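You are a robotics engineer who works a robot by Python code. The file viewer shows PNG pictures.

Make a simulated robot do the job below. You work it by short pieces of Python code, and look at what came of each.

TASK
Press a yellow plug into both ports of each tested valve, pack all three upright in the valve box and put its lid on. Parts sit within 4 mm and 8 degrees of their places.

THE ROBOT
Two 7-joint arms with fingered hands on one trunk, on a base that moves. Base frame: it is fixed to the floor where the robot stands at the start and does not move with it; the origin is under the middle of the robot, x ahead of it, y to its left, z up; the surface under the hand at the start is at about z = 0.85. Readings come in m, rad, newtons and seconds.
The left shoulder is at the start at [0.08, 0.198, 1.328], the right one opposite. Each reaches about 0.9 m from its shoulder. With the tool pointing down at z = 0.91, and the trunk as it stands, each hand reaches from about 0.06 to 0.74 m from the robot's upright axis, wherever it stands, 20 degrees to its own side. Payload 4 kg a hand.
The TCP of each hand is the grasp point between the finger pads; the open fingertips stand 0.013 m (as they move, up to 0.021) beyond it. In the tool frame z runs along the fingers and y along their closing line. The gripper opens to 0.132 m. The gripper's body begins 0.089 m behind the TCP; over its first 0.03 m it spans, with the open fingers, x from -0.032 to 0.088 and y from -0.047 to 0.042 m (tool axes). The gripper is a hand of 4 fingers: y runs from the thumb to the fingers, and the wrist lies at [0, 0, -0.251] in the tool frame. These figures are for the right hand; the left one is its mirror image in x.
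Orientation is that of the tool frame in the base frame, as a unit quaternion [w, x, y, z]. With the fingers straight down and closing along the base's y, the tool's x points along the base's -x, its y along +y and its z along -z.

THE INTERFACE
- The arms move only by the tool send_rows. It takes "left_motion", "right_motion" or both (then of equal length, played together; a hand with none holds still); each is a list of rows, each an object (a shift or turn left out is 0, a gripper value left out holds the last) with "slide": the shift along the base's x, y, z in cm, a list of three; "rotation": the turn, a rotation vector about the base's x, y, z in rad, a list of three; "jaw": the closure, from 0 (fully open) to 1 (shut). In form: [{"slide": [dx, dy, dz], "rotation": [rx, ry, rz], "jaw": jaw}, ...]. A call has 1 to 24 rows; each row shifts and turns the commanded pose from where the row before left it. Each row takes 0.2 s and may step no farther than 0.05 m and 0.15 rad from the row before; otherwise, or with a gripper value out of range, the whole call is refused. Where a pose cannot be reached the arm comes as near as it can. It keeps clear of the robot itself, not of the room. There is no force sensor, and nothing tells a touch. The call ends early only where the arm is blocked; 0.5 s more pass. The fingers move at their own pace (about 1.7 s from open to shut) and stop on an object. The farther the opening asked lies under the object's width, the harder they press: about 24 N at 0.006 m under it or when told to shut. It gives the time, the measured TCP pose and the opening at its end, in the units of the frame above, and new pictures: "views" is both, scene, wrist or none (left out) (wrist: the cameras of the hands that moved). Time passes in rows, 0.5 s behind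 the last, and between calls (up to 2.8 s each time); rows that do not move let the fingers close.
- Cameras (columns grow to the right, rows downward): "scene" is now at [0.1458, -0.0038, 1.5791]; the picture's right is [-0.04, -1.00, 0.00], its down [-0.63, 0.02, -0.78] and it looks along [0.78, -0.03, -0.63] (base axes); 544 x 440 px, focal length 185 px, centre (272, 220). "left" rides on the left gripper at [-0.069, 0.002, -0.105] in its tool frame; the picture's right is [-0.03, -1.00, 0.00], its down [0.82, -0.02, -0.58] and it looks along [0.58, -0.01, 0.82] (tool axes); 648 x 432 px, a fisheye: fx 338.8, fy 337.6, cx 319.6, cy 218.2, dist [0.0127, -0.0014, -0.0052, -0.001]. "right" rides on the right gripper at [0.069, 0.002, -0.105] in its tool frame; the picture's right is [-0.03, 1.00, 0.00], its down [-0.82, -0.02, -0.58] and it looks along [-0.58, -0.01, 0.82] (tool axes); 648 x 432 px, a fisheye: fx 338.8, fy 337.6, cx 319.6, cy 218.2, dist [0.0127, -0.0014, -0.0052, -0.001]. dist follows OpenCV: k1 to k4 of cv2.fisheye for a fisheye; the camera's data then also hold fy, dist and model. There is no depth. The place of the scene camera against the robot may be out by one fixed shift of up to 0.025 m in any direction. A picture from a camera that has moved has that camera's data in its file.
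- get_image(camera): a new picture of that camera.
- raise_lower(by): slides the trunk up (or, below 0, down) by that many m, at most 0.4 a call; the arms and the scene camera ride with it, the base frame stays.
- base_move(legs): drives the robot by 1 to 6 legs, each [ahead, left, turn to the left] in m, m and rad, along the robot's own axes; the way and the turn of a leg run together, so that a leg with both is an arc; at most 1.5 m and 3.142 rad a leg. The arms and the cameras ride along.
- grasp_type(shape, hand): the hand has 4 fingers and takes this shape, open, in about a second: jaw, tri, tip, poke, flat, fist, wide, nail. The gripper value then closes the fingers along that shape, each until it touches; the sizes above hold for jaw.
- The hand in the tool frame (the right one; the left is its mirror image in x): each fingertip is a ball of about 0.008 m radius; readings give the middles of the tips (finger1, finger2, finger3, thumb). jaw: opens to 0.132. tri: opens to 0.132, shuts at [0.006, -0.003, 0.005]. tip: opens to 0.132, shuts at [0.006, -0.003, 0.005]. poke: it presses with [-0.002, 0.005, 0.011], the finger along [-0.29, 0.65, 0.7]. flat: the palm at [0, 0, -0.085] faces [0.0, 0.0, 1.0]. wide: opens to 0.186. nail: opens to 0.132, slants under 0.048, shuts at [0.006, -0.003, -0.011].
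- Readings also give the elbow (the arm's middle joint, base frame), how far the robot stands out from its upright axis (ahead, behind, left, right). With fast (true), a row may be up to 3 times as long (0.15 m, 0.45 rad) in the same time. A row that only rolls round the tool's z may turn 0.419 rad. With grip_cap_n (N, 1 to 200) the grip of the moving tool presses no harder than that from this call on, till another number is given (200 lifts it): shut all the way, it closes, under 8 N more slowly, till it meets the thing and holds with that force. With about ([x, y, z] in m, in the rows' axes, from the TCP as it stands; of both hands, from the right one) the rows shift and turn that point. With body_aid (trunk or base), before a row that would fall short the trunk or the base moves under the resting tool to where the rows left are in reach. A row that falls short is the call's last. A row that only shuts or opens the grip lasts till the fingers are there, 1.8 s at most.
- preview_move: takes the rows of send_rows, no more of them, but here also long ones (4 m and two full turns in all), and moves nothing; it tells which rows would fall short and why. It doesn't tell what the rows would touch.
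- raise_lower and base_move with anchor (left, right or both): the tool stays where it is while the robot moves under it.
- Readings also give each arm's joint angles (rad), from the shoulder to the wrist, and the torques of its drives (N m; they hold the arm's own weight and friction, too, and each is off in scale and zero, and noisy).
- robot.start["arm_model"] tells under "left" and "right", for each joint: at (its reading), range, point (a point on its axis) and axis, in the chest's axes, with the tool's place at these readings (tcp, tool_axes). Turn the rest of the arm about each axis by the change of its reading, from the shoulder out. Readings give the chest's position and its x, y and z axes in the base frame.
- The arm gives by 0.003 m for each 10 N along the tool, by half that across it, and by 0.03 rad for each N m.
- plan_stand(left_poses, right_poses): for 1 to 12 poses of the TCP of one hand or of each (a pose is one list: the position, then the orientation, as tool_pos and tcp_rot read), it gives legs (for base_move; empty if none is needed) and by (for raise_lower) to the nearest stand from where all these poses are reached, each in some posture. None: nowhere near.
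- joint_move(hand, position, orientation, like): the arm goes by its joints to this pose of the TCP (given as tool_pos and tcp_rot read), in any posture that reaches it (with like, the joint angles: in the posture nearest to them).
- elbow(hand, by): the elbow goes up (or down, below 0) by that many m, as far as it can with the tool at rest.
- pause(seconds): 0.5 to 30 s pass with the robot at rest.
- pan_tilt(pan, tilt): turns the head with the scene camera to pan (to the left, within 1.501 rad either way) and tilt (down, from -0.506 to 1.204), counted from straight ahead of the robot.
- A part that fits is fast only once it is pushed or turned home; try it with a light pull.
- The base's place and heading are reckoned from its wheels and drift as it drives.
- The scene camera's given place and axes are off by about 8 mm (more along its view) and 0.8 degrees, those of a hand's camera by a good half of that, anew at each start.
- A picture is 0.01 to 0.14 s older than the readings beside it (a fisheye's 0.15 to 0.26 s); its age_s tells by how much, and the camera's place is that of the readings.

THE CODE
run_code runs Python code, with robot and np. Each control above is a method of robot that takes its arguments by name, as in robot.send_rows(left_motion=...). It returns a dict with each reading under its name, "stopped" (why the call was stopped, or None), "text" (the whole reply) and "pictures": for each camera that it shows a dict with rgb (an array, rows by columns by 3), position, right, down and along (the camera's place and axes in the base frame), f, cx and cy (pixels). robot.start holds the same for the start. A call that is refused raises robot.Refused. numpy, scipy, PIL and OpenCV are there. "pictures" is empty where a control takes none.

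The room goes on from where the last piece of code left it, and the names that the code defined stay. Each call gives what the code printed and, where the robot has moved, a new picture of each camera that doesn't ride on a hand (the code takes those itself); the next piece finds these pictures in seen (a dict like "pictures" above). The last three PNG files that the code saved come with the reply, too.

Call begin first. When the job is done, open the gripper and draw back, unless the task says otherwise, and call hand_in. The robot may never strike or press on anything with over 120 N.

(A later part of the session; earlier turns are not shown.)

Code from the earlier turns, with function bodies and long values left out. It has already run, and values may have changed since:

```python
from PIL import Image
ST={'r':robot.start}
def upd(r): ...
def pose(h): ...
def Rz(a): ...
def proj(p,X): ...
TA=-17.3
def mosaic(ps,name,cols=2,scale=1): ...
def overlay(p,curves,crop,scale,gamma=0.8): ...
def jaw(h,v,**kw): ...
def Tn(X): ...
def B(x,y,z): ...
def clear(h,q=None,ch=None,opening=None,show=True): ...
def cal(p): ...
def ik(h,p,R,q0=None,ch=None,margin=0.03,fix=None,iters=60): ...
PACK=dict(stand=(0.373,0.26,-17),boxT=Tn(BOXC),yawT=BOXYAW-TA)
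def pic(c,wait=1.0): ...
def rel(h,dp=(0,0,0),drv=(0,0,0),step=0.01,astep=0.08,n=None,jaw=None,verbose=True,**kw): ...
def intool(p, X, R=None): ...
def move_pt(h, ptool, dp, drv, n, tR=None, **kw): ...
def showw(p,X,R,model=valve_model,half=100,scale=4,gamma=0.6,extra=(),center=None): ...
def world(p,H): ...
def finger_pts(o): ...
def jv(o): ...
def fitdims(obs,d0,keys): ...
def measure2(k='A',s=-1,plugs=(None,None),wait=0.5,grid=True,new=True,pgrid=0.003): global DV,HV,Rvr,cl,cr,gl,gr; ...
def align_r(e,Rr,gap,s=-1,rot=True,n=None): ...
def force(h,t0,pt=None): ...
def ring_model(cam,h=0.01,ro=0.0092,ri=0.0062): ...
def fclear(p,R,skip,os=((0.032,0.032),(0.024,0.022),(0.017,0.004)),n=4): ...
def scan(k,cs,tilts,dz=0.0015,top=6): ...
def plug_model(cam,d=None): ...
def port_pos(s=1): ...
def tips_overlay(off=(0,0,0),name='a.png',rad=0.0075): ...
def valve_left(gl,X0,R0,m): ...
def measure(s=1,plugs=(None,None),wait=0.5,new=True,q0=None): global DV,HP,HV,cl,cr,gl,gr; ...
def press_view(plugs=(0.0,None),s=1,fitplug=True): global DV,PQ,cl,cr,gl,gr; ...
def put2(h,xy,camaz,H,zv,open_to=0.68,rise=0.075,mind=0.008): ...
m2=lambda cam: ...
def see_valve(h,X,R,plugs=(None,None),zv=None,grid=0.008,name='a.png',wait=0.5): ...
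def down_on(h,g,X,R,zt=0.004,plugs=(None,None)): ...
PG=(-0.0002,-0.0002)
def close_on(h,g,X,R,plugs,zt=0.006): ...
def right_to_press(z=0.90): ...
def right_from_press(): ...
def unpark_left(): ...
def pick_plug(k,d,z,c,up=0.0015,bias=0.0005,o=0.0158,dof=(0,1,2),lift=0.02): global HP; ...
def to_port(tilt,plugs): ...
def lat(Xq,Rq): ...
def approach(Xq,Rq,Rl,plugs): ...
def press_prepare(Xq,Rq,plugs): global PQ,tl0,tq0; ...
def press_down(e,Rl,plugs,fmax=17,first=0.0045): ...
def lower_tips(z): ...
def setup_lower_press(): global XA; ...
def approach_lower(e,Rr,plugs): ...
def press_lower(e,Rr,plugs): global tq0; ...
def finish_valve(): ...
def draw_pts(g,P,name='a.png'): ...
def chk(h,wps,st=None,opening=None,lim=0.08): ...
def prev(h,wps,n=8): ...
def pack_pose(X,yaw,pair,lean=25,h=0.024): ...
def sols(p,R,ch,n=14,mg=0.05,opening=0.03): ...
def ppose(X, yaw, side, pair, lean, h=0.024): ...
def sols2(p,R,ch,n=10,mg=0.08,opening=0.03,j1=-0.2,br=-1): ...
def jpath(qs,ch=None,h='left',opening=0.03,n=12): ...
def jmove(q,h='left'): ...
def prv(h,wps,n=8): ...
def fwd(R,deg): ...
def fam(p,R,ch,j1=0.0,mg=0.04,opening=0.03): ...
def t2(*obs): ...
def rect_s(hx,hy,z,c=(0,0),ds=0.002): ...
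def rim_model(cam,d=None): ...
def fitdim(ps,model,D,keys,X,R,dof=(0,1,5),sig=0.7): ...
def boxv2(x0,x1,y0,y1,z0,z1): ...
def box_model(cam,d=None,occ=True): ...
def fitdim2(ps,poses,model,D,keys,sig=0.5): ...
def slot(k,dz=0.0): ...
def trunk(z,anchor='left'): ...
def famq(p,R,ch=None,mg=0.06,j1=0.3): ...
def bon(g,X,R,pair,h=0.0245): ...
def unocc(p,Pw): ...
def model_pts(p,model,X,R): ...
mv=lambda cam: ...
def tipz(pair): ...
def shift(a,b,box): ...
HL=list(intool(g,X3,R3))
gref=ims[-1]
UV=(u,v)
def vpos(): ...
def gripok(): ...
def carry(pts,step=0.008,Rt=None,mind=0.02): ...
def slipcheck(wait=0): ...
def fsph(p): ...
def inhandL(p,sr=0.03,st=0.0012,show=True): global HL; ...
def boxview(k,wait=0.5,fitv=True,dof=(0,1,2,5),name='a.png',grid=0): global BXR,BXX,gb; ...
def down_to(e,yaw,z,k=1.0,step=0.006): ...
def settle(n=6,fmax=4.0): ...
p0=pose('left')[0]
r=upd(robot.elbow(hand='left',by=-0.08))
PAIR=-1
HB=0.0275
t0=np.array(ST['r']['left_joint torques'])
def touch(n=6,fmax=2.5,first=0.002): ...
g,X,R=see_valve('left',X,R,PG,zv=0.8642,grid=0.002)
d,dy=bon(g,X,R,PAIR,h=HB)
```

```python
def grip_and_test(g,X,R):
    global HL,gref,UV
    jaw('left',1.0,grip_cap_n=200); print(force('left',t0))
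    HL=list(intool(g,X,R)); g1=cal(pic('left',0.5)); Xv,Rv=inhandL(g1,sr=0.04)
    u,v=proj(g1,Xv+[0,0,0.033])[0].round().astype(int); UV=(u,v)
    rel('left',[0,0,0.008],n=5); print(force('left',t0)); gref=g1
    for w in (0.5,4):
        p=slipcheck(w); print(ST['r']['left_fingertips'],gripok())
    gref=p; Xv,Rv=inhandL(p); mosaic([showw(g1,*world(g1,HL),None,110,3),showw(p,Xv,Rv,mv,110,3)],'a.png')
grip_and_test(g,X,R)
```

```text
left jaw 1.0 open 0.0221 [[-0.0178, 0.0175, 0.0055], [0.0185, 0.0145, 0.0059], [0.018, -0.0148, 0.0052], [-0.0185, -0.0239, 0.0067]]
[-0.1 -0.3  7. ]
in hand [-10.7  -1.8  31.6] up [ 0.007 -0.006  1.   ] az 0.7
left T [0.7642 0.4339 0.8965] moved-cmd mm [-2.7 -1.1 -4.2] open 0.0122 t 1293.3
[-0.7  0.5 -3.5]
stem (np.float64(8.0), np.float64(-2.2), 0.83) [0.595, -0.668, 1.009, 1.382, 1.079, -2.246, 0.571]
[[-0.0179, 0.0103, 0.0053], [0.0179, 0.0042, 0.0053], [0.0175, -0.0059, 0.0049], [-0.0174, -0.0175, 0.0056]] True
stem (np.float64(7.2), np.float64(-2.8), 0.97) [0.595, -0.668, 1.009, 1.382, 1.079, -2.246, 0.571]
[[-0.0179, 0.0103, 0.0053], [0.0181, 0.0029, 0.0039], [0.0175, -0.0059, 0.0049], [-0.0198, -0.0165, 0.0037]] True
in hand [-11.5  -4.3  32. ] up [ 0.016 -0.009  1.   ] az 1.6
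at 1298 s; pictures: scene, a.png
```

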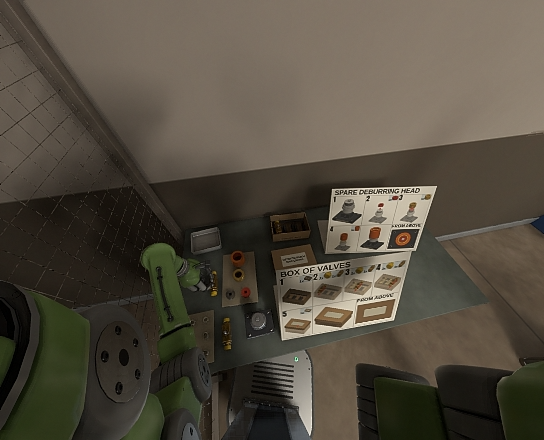

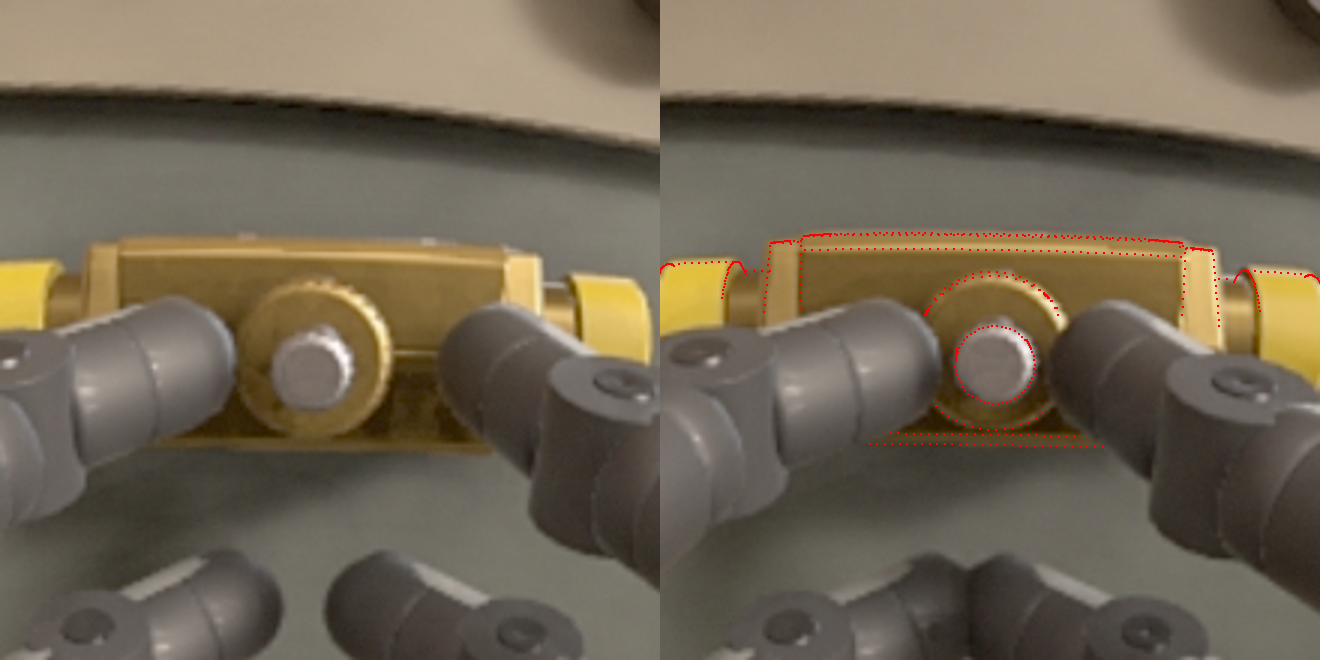

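```python
t0=np.array(ST['r']['left_joint torques']); settle(n=5,fmax=3.5)
jaw('left',jv(0.031)); rel('left',[0,0,0.005],n=3)
Xv=vpos(); g,X,R=see_valve('left',X,R,PG,zv=0.8642,grid=0.005); d,dy=bon(g,X,R,PAIR,h=HB); print(Tn(tipz(PAIR)))
```

```text
[0.761  0.4158 0.8657] [-1.5 -0.   1.5]
[0.7612 0.415  0.8637] [ 0.2 -0.  -0.1]
[0.761  0.4156 0.8649] [1.8 0.8 2. ]
[0.7616 0.4152 0.8636] [ 0.5 -0.5  6.9]
left jaw 0.7651515151515151 open 0.0374 [[-0.0184, 0.0267, 0.0052], [0.0182, 0.0235, 0.005], [0.0178, -0.0234, 0.0051], [-0.0199, -0.0275, 0.0049]]
left T [0.7649 0.4346 0.8938] moved-cmd mm [-1.6  0.1  0. ] open 0.0322 t 1303.5
score 0.431
valve T [0.7616 0.413  0.8641] az -0.1 in tool [-11.   -3.2  35.2]
target-tip mm (T) [-3.1 -1.6 -3.5] yaw err -1.2 closing tilt 0.0
[0.7651 0.4161 0.8941]
at 1304 s; pictures: scene, a.png
```

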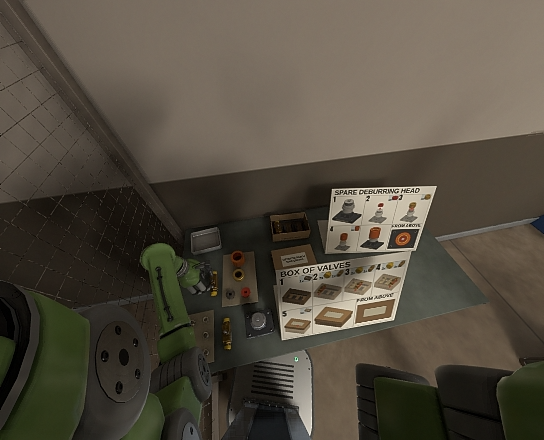

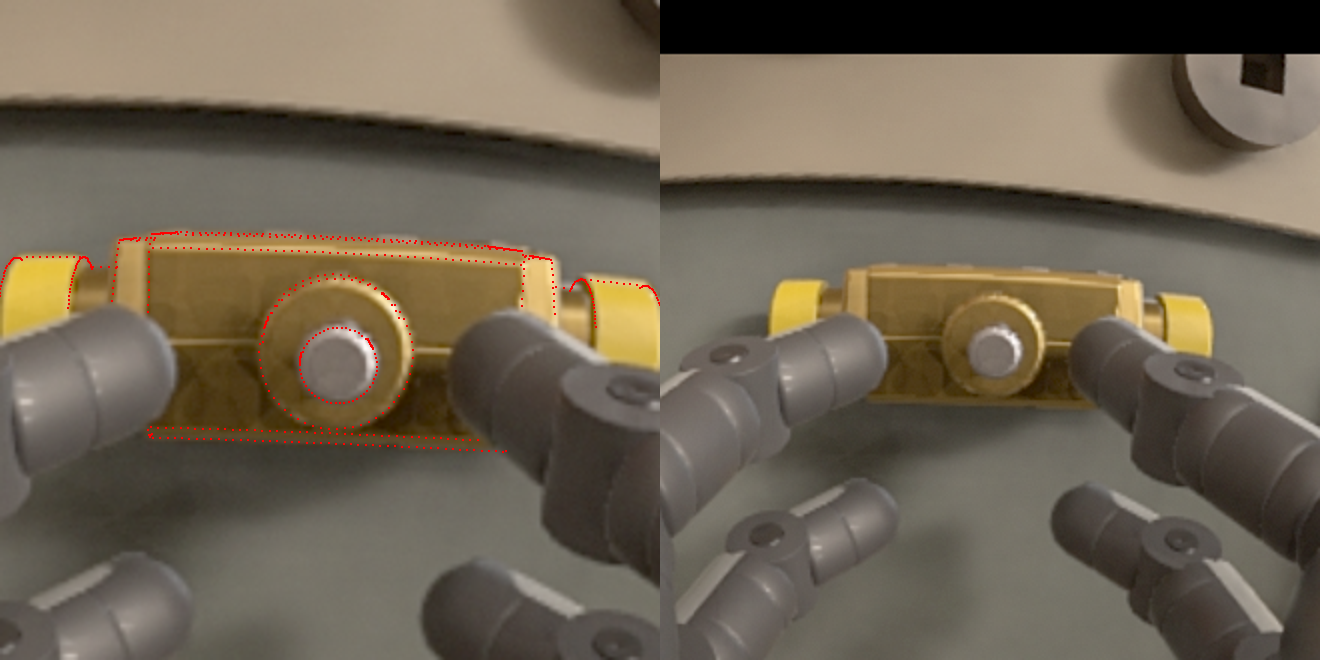

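```python
move_pt('left',[-0.018,0,0.005],np.r_[d[:2],0],[0,0,dy],3); jaw('left',jv(0.026))
g,X,R=see_valve('left',X,R,PG,zv=0.8642,grid=0.002); d,dy=bon(g,X,R,PAIR,h=HB); t0=np.array(ST['r']['left_joint torques'])
rel('left',d+[0,0,0.0006],n=3); print(force('left',t0))
g,X,R=see_valve('left',X,R,PG,zv=0.8642,grid=0.002); d,dy=bon(g,X,R,PAIR,h=HB); print(force('left',t0),Tn(tipz(PAIR)))
```

```text
left jaw 0.803030303030303 open 0.0249 [[-0.0181, 0.0205, 0.0045], [0.0172, 0.02, 0.0056], [0.0183, -0.0203, 0.0051], [-0.019, -0.02, 0.0052]]
score 0.43
valve T [0.7625 0.4144 0.8644] az -0.1 in tool [-9.8 -0.2 35. ]
target-tip mm (T) [-0.2 -0.4 -3.6] yaw err 0.1 closing tilt 0.1
left T [0.7617 0.432  0.8928] moved-cmd mm [-1.6 -1.7  1.5] open 0.0249 t 1307.1
[-1.7  0.3  2. ]
score 0.41
valve T [0.7619 0.4143 0.8634] az -0.1 in tool [-9.   0.1 31.9]
target-tip mm (T) [ 0.1  1.4 -0.9] yaw err 0.1 closing tilt -0.0
[ 0.1  0.1 -0.2] [0.7618 0.4133 0.893 ]
at 1308 s; pictures: scene, a.png
```

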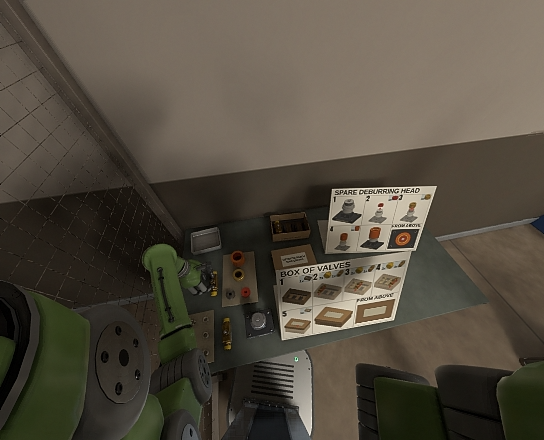

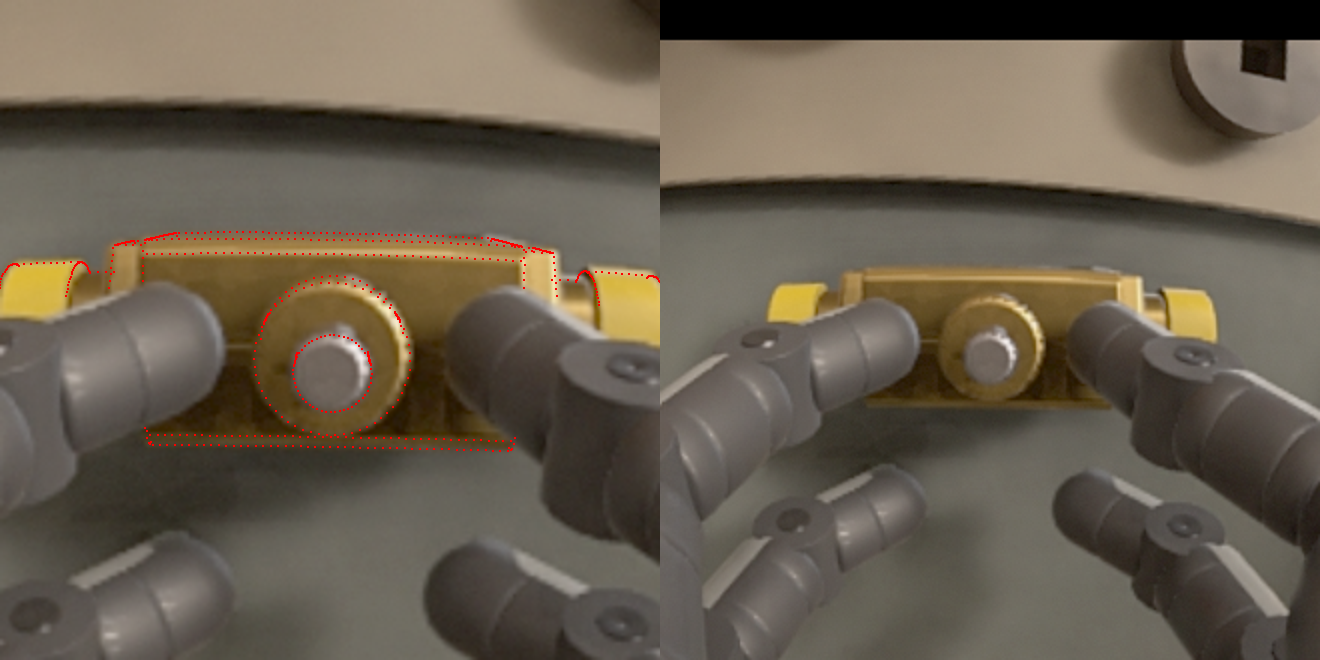

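```python
rel('left',d*[1,1,0.6]*0.9,n=2); print(force('left',t0))
g,X,R=see_valve('left',X,R,PG,zv=0.8640,grid=0.002); d,dy=bon(g,X,R,PAIR,h=HB); print(force('left',t0),Tn(tipz(PAIR)))
```

```text
left T [0.7616 0.4327 0.8925] moved-cmd mm [-0.5 -0.3  0.1] open 0.025 t 1308.2
[0.4 0.  1. ]
score 0.423
valve T [0.7632 0.4137 0.8627] az -0.4 in tool [-10.2  -0.3  31.8]
target-tip mm (T) [-0.3  0.2 -0.4] yaw err -0.0 closing tilt 0.1
[ 0.6 -0.3  1.1] [0.7615 0.4141 0.8925]
at 1309 s; pictures: scene, a.png
```

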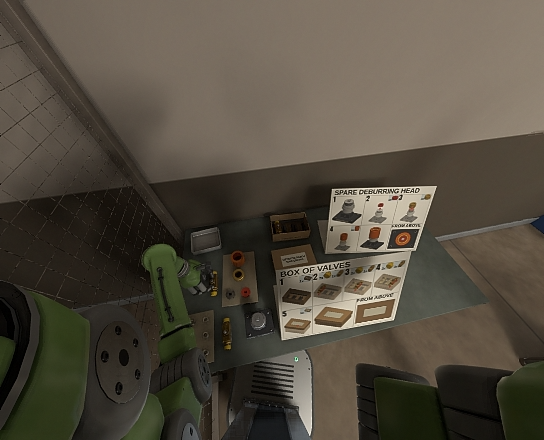

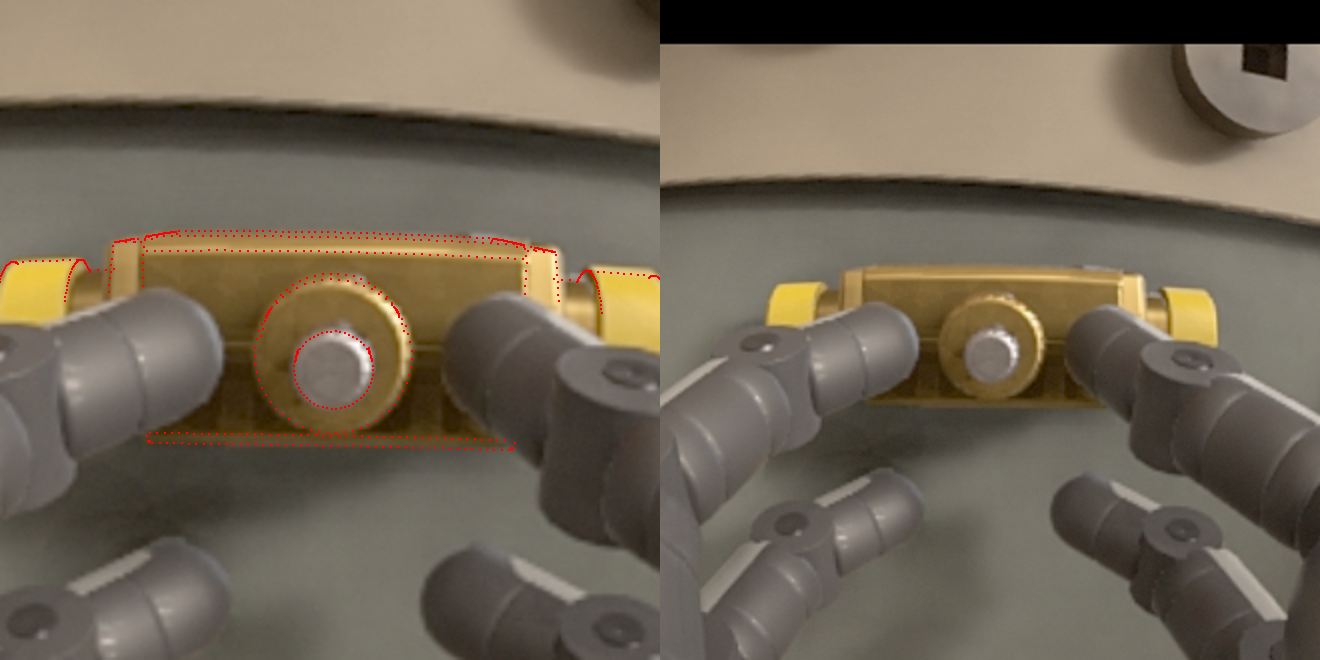

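```python
grip_and_test(g,X,R)
```

```text
left jaw 1.0 open 0.0106 [[-0.0173, 0.0169, 0.005], [0.0181, 0.0065, 0.0049], [0.0181, -0.0071, 0.0058], [-0.0194, -0.0158, 0.0053]]
[ 0.1 -0.   0.4]
in hand [-10.7   0.2  31.6] up [ 0.01  -0.007  1.   ] az -0.3
left T [0.7631 0.4349 0.8997] moved-cmd mm [2.2 0.3 0.2] open 0.0104 t 1311.8
[-0.7  0.3 -3.5]
stem (np.float64(0.0), np.float64(-0.8), 0.98) [0.595, -0.682, 1.025, 1.382, 1.087, -2.264, 0.562]
[[-0.0181, 0.0146, 0.0043], [0.0181, 0.0052, 0.0042], [0.018, -0.0052, 0.0047], [-0.0192, -0.0131, 0.0041]] True
stem (np.float64(0.0), np.float64(-0.8), 0.98) [0.595, -0.682, 1.025, 1.382, 1.086, -2.264, 0.562]
[[-0.0181, 0.0146, 0.0043], [0.0181, 0.0052, 0.0042], [0.018, -0.0052, 0.0047], [-0.0192, -0.0131, 0.0041]] True
in hand [-11.    0.3  31.6] up [ 0.006 -0.012  1.   ] az -0.1
at 1316 s; pictures: scene, a.png
```

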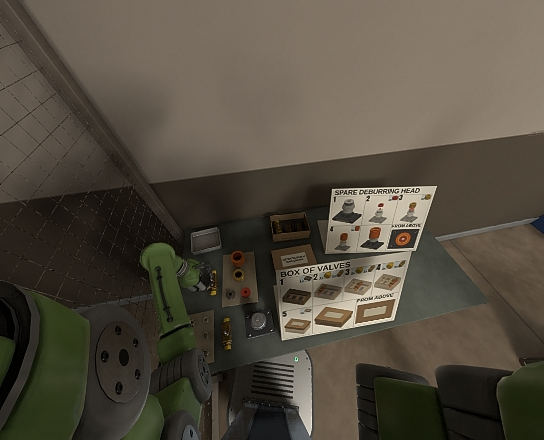

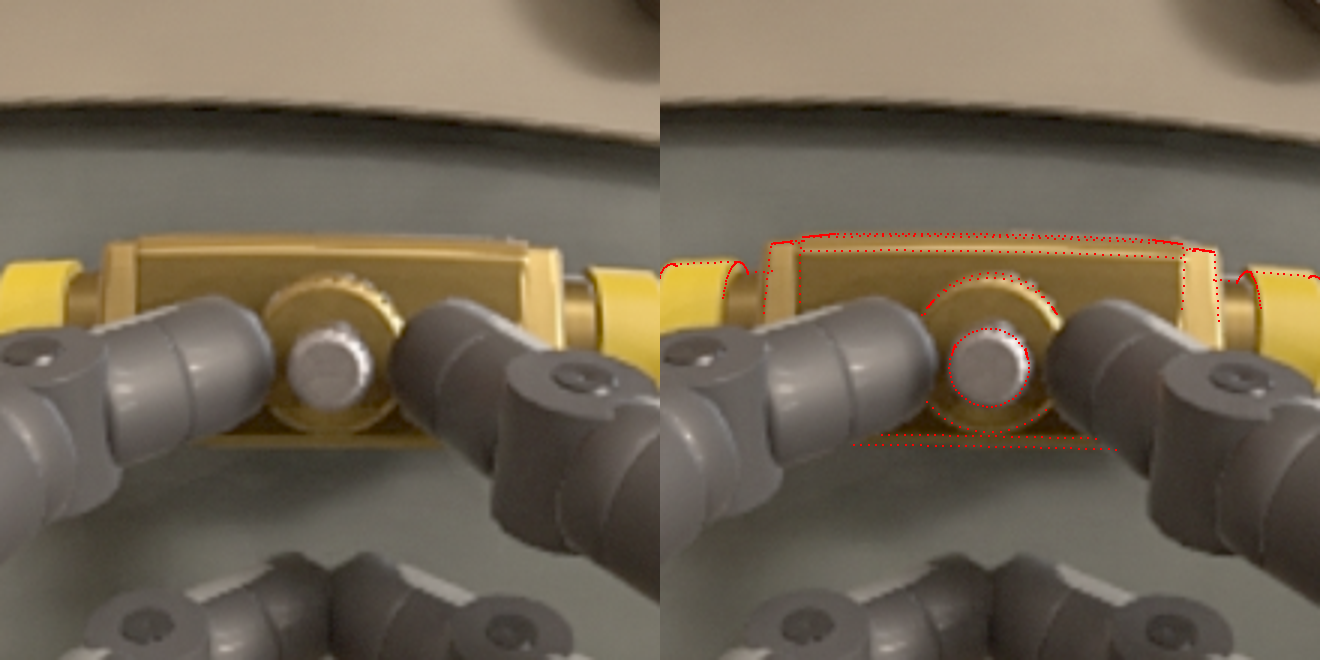

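```python
Rc=pose('left')[1]
ok=carry([(0.79,0.414,0.885),(0.86,0.405,0.915)],Rt=Rc); p=slipcheck()
if ok: ok=carry([(0.93,0.35,0.925),(0.962,0.24,0.915)],Rt=Rz(-3.1)@Rc); p=slipcheck()
if ok:
    trunk(1.335); p=slipcheck(); Xv,Rv=inhandL(p); clear('left'); clear('right')
    s=Tn(slot(-1)); Rr=pose('left')[1]; w=[(B(0.966,0.19,0.937)-Rr@HL[0],Rr),(B(s[0],s[1],0.937)-Rr@HL[0],Rr),(B(s[0],s[1],0.863)-Rr@HL[0],Rr)]
    chk('left',w,opening=0.02); print(prv('left',w))
Image.fromarray(overlay(p,[],(0,0,648,432),2,0.55)).save('a.png')
```

```text
left at [0.8877 0.1839 0.9128] err mm [ 0.5037 -0.9019  0.2964] ang 0.58 open 0.0104 t 1317.6
left {'orange': (0.078, 'finger'), 'ring': (0.076, 'finger'), 'fence': (0.029, 'wrist')}
left at [0.9496 0.1563 0.9431] err mm [-1.9192  0.5422  0.5964] ang 0.14 open 0.0104 t 1320.1
left {'orange': (0.072, 'finger'), 'fence': (0.039, 'wrist')}
stem (np.float64(0.2), np.float64(-0.2), 0.99) [0.492, -0.386, 1.121, 1.04, 1.117, -2.302, 0.702]
left at [1.0043 0.0818 0.9525] err mm [ 0.905  -0.599  -0.0036] ang 0.45 open 0.0104 t 1322.9
left {'orange': (0.067, 'finger')}
left at [ 1.0008 -0.033   0.9415] err mm [-1.0869 -0.8489 -1.0036] ang 0.34 open 0.0104 t 1326.6
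left {'orange': (0.077, 'finger'), 'wall': (0.063, 'wrist')}
stem (np.float64(0.2), np.float64(-1.2), 0.97) [0.11, 0.134, 0.864, 0.648, 0.925, -1.976, 0.787]
chest 1.3523 tool moved [0.1 0.  0.4] [0.112, 0.117, 0.99, 0.716, 1.08, -2.236, 0.986] 1329.3
stem (np.float64(0.0), np.float64(-2.2), 0.93) [0.112, 0.117, 0.99, 0.716, 1.08, -2.236, 0.986]
in hand [-11.3   0.4  32. ] up [ 0.008 -0.011  1.   ] az -3.0
left {'orange': (0.077, 'finger'), 'wall': (0.063, 'wrist')}
right {}
[0.967 0.21  0.965] [ 0.02  0.2   0.99  0.66  1.07 -2.23  1.08] 0.0 {'orange': (0.078, 'finger'), 'wall': (0.058, 'wrist')}
[0.967 0.014 0.965] [-0.31  0.73  0.53  0.42  0.83 -1.86  1.14] 1e-05 {'sheet1': (0.071, 'mid'), 'wall': (0.058, 'wrist')}
[0.967 0.014 0.891] [-0.31  0.82  0.28  0.39  0.73 -1.62  0.99] 0.0 {'sheet1': (0.064, 'mid'), 'wall': (0.058, 'wrist')}
True
at 1329 s; pictures: scene, a.png
```

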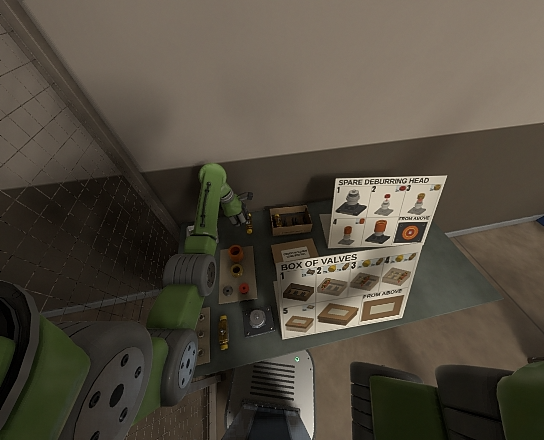

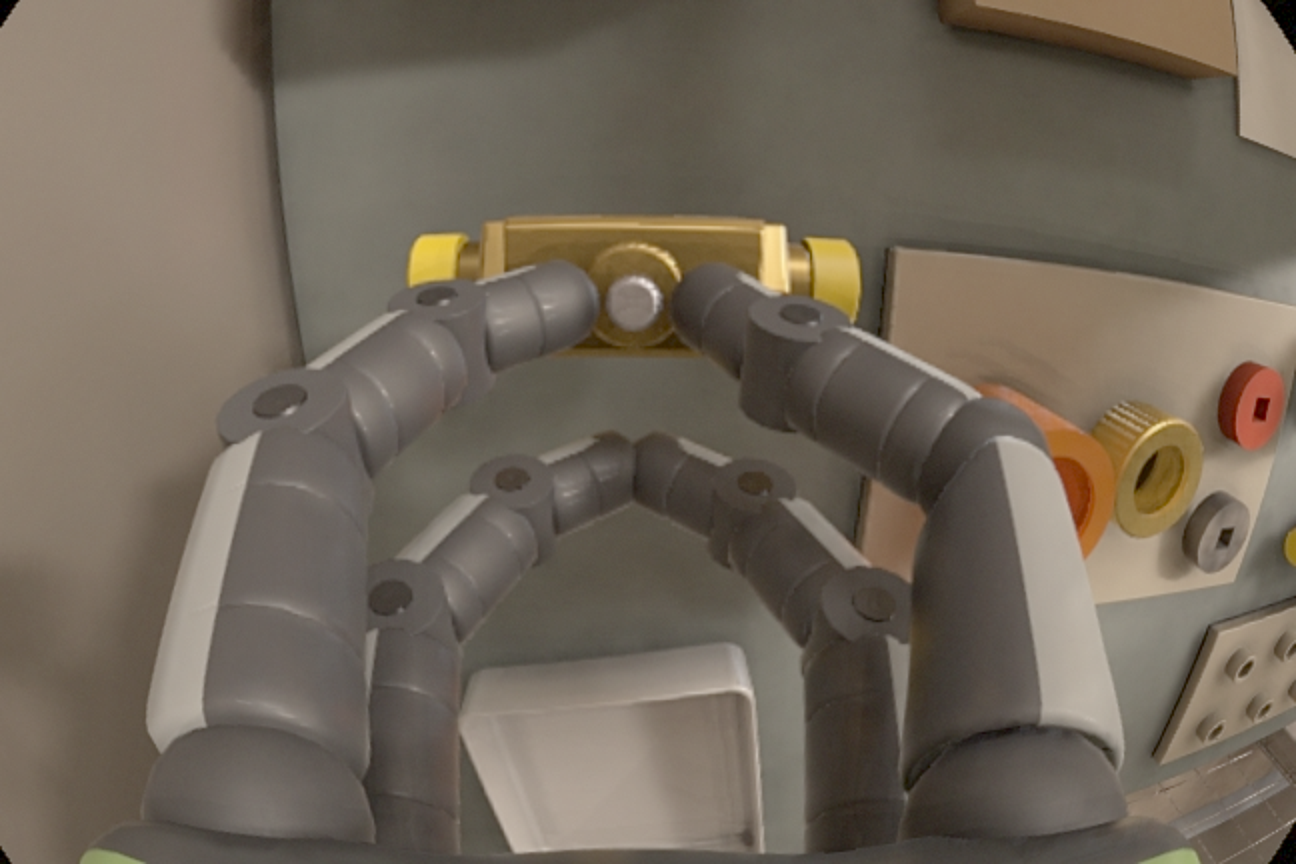

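```python
ok=carry([(0.966,0.19,0.937),(s[0],s[1],0.937)]); p=slipcheck()
BXX,BXR=B(*PACK['boxT']),Rz(TA+PACK['yawT'])
e,yaw,Rr=boxview(-1,grid=0.005)
```

```text
left at [ 0.9921 -0.0803  0.965 ] err mm [0.7645 0.3237 0.342 ] ang 0.0 open 0.01 t 1331.6
left {'wall': (0.057, 'wrist')}
left at [ 0.9347 -0.2682  0.9643] err mm [ 0.4092 -0.9423 -0.358 ] ang 0.16 open 0.0102 t 1337.7
left {'sheet1': (0.068, 'mid'), 'wall': (0.058, 'wrist')}
stem (np.float64(-0.4), np.float64(-2.8), 0.95) [-0.305, 0.723, 0.56, 0.419, 0.848, -1.897, 1.161]
in hand [-11.9   0.1  31.5] up [ 0.011 -0.015  1.   ] az -3.4
score 0.43
box T [0.9682 0.0487 0.8513] yaw -2.9 | valve-seat mm [ 0.6 -1.1 70.7] yaw -0.5 up [ 0.012 -0.014  1.   ]
at 1338 s; pictures: scene, a.png
```

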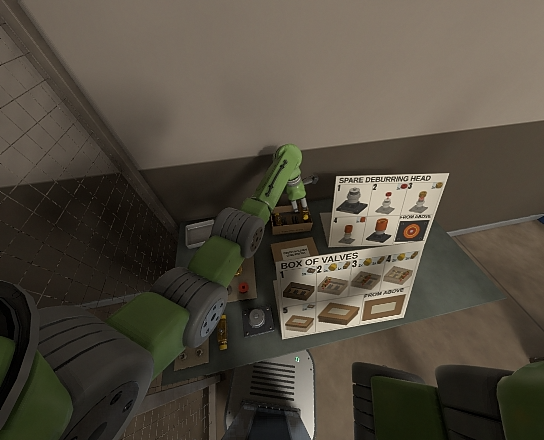

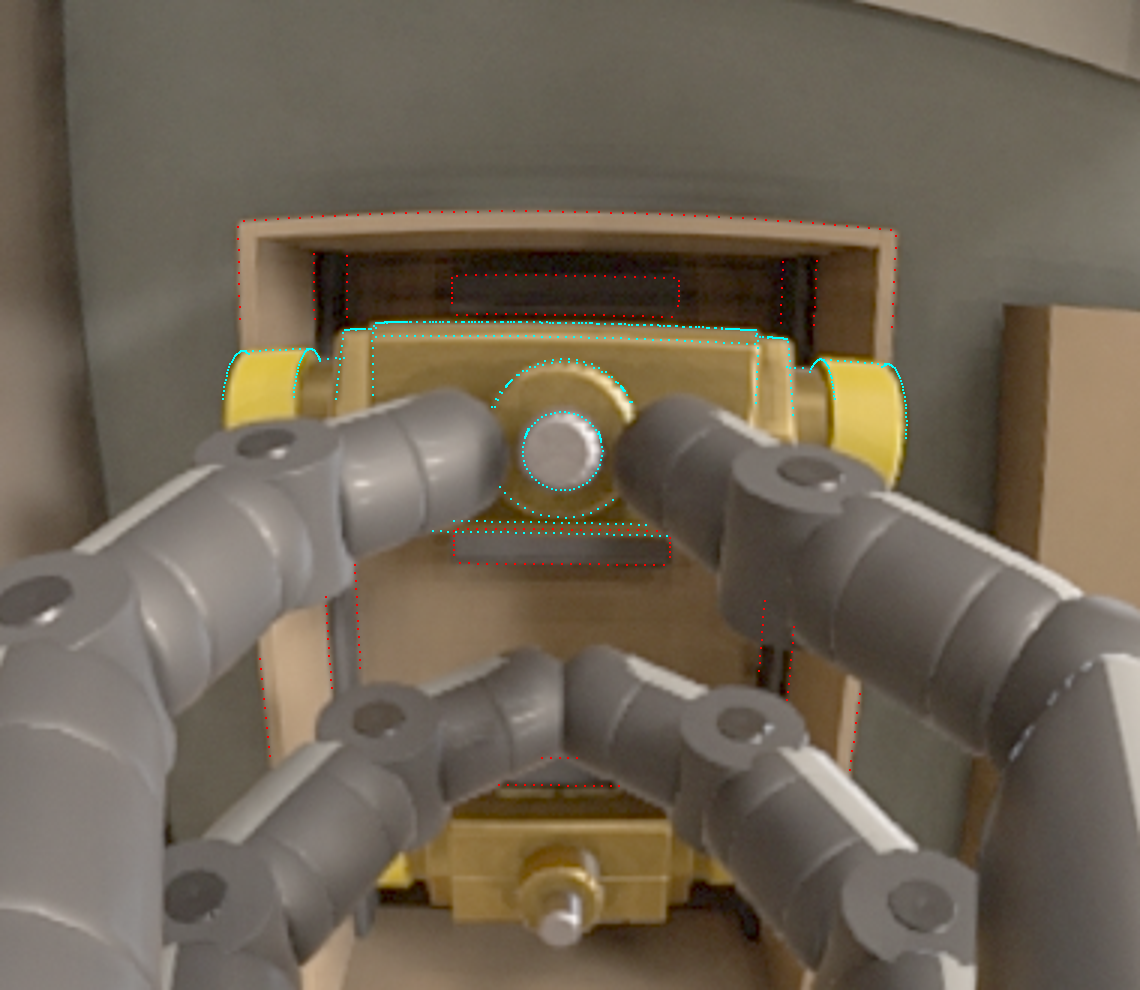

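```python
def insert(k,e,yaw):
    global t0
    for z in (0.045,0.019):
        r=down_to(e,yaw,z); e,yaw,Rr=boxview(k)
        if np.hypot(e[0],e[1])>0.0025 or not gripok(): print('OFF'); return e,yaw,False
    t0=np.array(ST['r']['left_joint torques'])
    for z in (0.013,0.008,0.004):
        r=down_to(e,yaw,z,k=0.6,step=0.002); F=force('left',t0); e,yaw,Rr=boxview(k); print('F',F)
        if F[2]>5 or e[2]-z>0.0022: print('RESISTS'); return e,yaw,False
    return e,yaw,True
e,yaw,ok=insert(-1,e,yaw); print(ST['r']['left_joint angles']); clear('left');
```

```text
in hand [-12.1  -0.1  30.9] up [ 0.019 -0.02   1.   ] az -3.5
score 0.425
box T [0.969  0.049  0.8515] yaw -3.11 | valve-seat mm [-2.5 -0.4 46.2] yaw -0.4 up [ 0.02  -0.018  1.   ]
OFF
[-0.307, 0.709, 0.518, 0.443, 0.829, -1.855, 1.134]
left {'sheet1': (0.059, 'mid'), 'wall': (0.061, 'wrist')}
at 1340 s; pictures: scene, a.png
```

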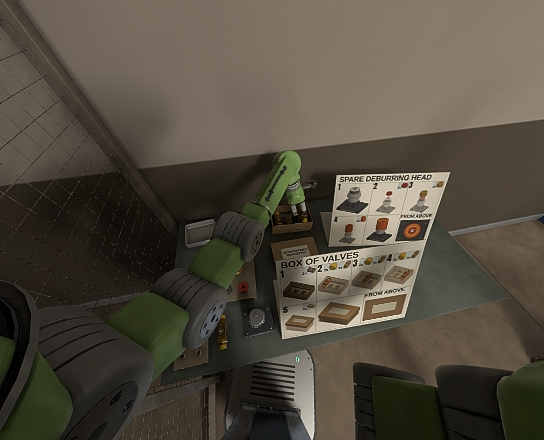

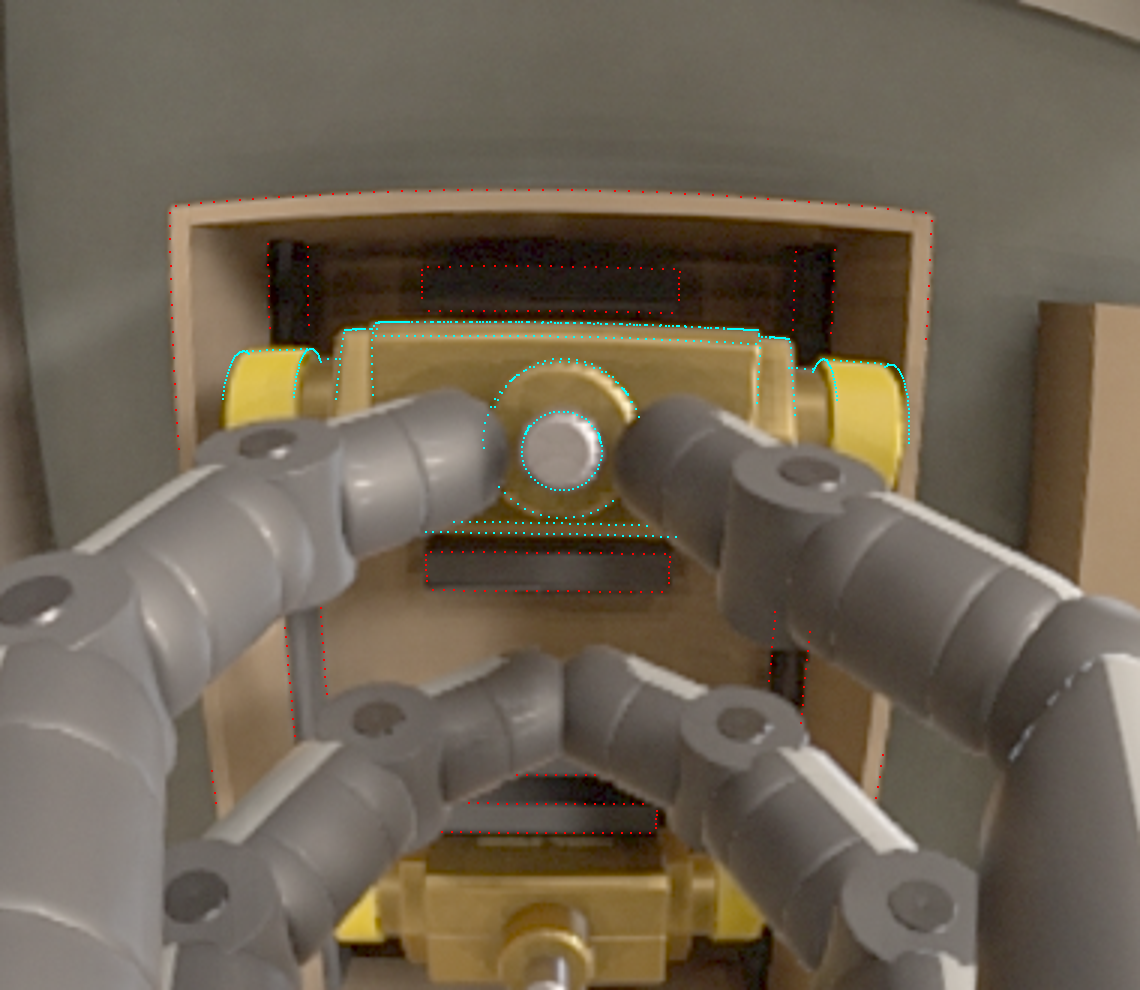

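```python
def insert(k,e,yaw,zs=(0.035,0.019)):
    global t0
    for z in zs:
        r=down_to(e,yaw,z,k=0.85); e,yaw,Rr=boxview(k)
        if np.hypot(e[0],e[1])>0.0035 or not gripok(): print('OFF'); return e,yaw,False
    for i in range(3):
        if abs(e[0])<0.0012 and abs(e[1])<0.0011: break
        r=down_to(e,yaw,min(e[2],0.0185),k=0.75); e,yaw,Rr=boxview(k)
    t0=np.array(ST['r']['left_joint torques'])
    for z in (0.013,0.008,0.004):
        r=down_to(e,yaw,z,k=0.6,step=0.002); F=force('left',t0); e,yaw,Rr=boxview(k); print('F',F)
        if F[2]>5 or e[2]-z>0.0025: print('RESISTS'); return e,yaw,False
    return e,yaw,True
e,yaw,ok=insert(-1,e,yaw); print(ST['r']['left_joint angles']); clear('left');
```

```text
in hand [-12.1   0.2  30.8] up [ 0.005 -0.015  1.   ] az -3.0
score 0.422
box T [0.9694 0.0494 0.8509] yaw -3.02 | valve-seat mm [-0.2  0.3 35.3] yaw -0.0 up [ 0.006 -0.015  1.   ]
in hand [-12.1   0.1  31. ] up [ 0.004 -0.018  1.   ] az -3.1
score 0.412
box T [0.9688 0.0496 0.8518] yaw -3.06 | valve-seat mm [ 0.7  0.1 18.8] yaw -0.0 up [ 0.005 -0.017  1.   ]
in hand [-12.   -0.1  31.2] up [ 0.015 -0.014  1.   ] az -3.0
score 0.396
box T [0.9682 0.0491 0.8513] yaw -3.03 | valve-seat mm [ 0.3  0.  12.3] yaw 0.1 up [ 0.015 -0.013  1.   ]
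F [-1.1  0.2  0.9]
in hand [-11.9   0.1  31.5] up [ 0.003 -0.014  1.   ] az -3.0
score 0.38
box T [0.9683 0.0486 0.8509] yaw -2.96 | valve-seat mm [ 0.9 -0.8  8.1] yaw -0.1 up [ 0.004 -0.014  1.   ]
F [-0.1 -0.1  0.1]
in hand [-11.8   0.   31.8] up [ 0.008 -0.015  1.   ] az -3.1
score 0.36
box T [0.9687 0.0495 0.8509] yaw -3.04 | valve-seat mm [ 0.3 -0.3  3.6] yaw -0.1 up [ 0.008 -0.014  1.   ]
F [ 0.  -0.1  0.2]
[-0.305, 0.752, 0.391, 0.424, 0.763, -1.71, 1.049]
left {'sheet1': (0.056, 'mid'), 'wall': (0.06, 'wrist')}
at 1348 s; pictures: scene, a.png
```

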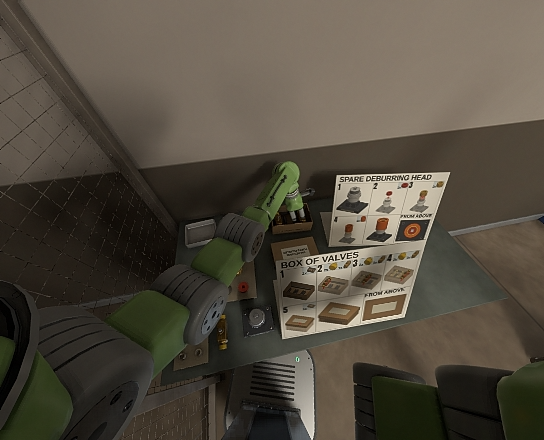

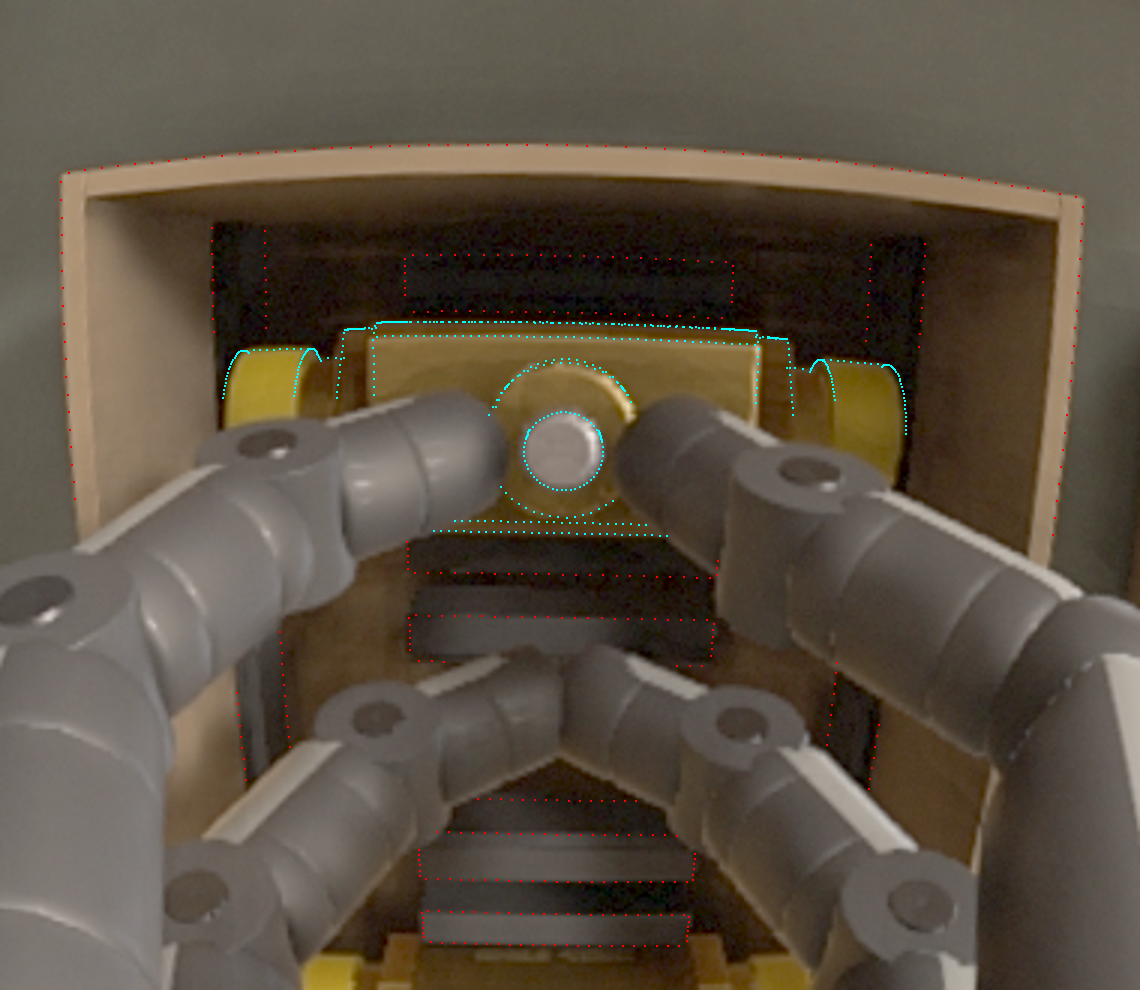

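```python
settle(fmax=3.0); e,yaw,Rr=boxview(-1,name='b.png')
if abs(e[2])<0.003:
    jaw('left',jv(0.024)); rel('left',[0,0,0.014],step=0.003); print(ST['r']['left_fingertips']); rel('left',[0,0,0.06],step=0.008); jaw('left',jv(0.07))
    g=cal(pic('left',0.5)); Image.fromarray(overlay(g,[],(0,0,648,432),2,0.5)).save('a.png')
```

```text
[ 0.9663 -0.0061  0.8686] [ 0.  -0.1 -0.2]
[ 0.965  -0.0053  0.8677] [-1.1  0.9  2.8]
[ 0.9658 -0.0054  0.867 ] [-1.2  0.6  6. ]
in hand [-12.9   0.   31.6] up [-0.002  0.008  1.   ] az -1.5
score 0.374
box T [0.9686 0.0493 0.8508] yaw -3.04 | valve-seat mm [ 0.1 -1.4  0.8] yaw 1.6 up [-0.002  0.008  1.   ]
left jaw 0.8181818181818181 open 0.0302 [[-0.0181, 0.0231, 0.0033], [0.018, 0.0167, 0.0041], [0.0183, -0.0171, 0.004], [-0.0182, -0.0224, 0.0047]]
left T [0.9678 0.0148 0.9053] moved-cmd mm [ 0.6  0.3 -2.4] open 0.0246 t 1354.1
[[-0.0183, 0.0208, 0.0053], [0.0182, 0.0194, 0.0049], [0.0179, -0.0199, 0.005], [-0.0183, -0.0204, 0.0049]]
left T [0.966  0.015  0.9659] moved-cmd mm [-1.6  0.7  0.6] open 0.0254 t 1356.1
left jaw 0.4696969696969697 open 0.0692 [[-0.0179, 0.0427, 0.0048], [0.0177, 0.0435, 0.0059], [0.0178, -0.0429, 0.0049], [-0.0185, -0.0438, 0.0049]]
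at 1358 s; pictures: scene, b.png, a.png
```

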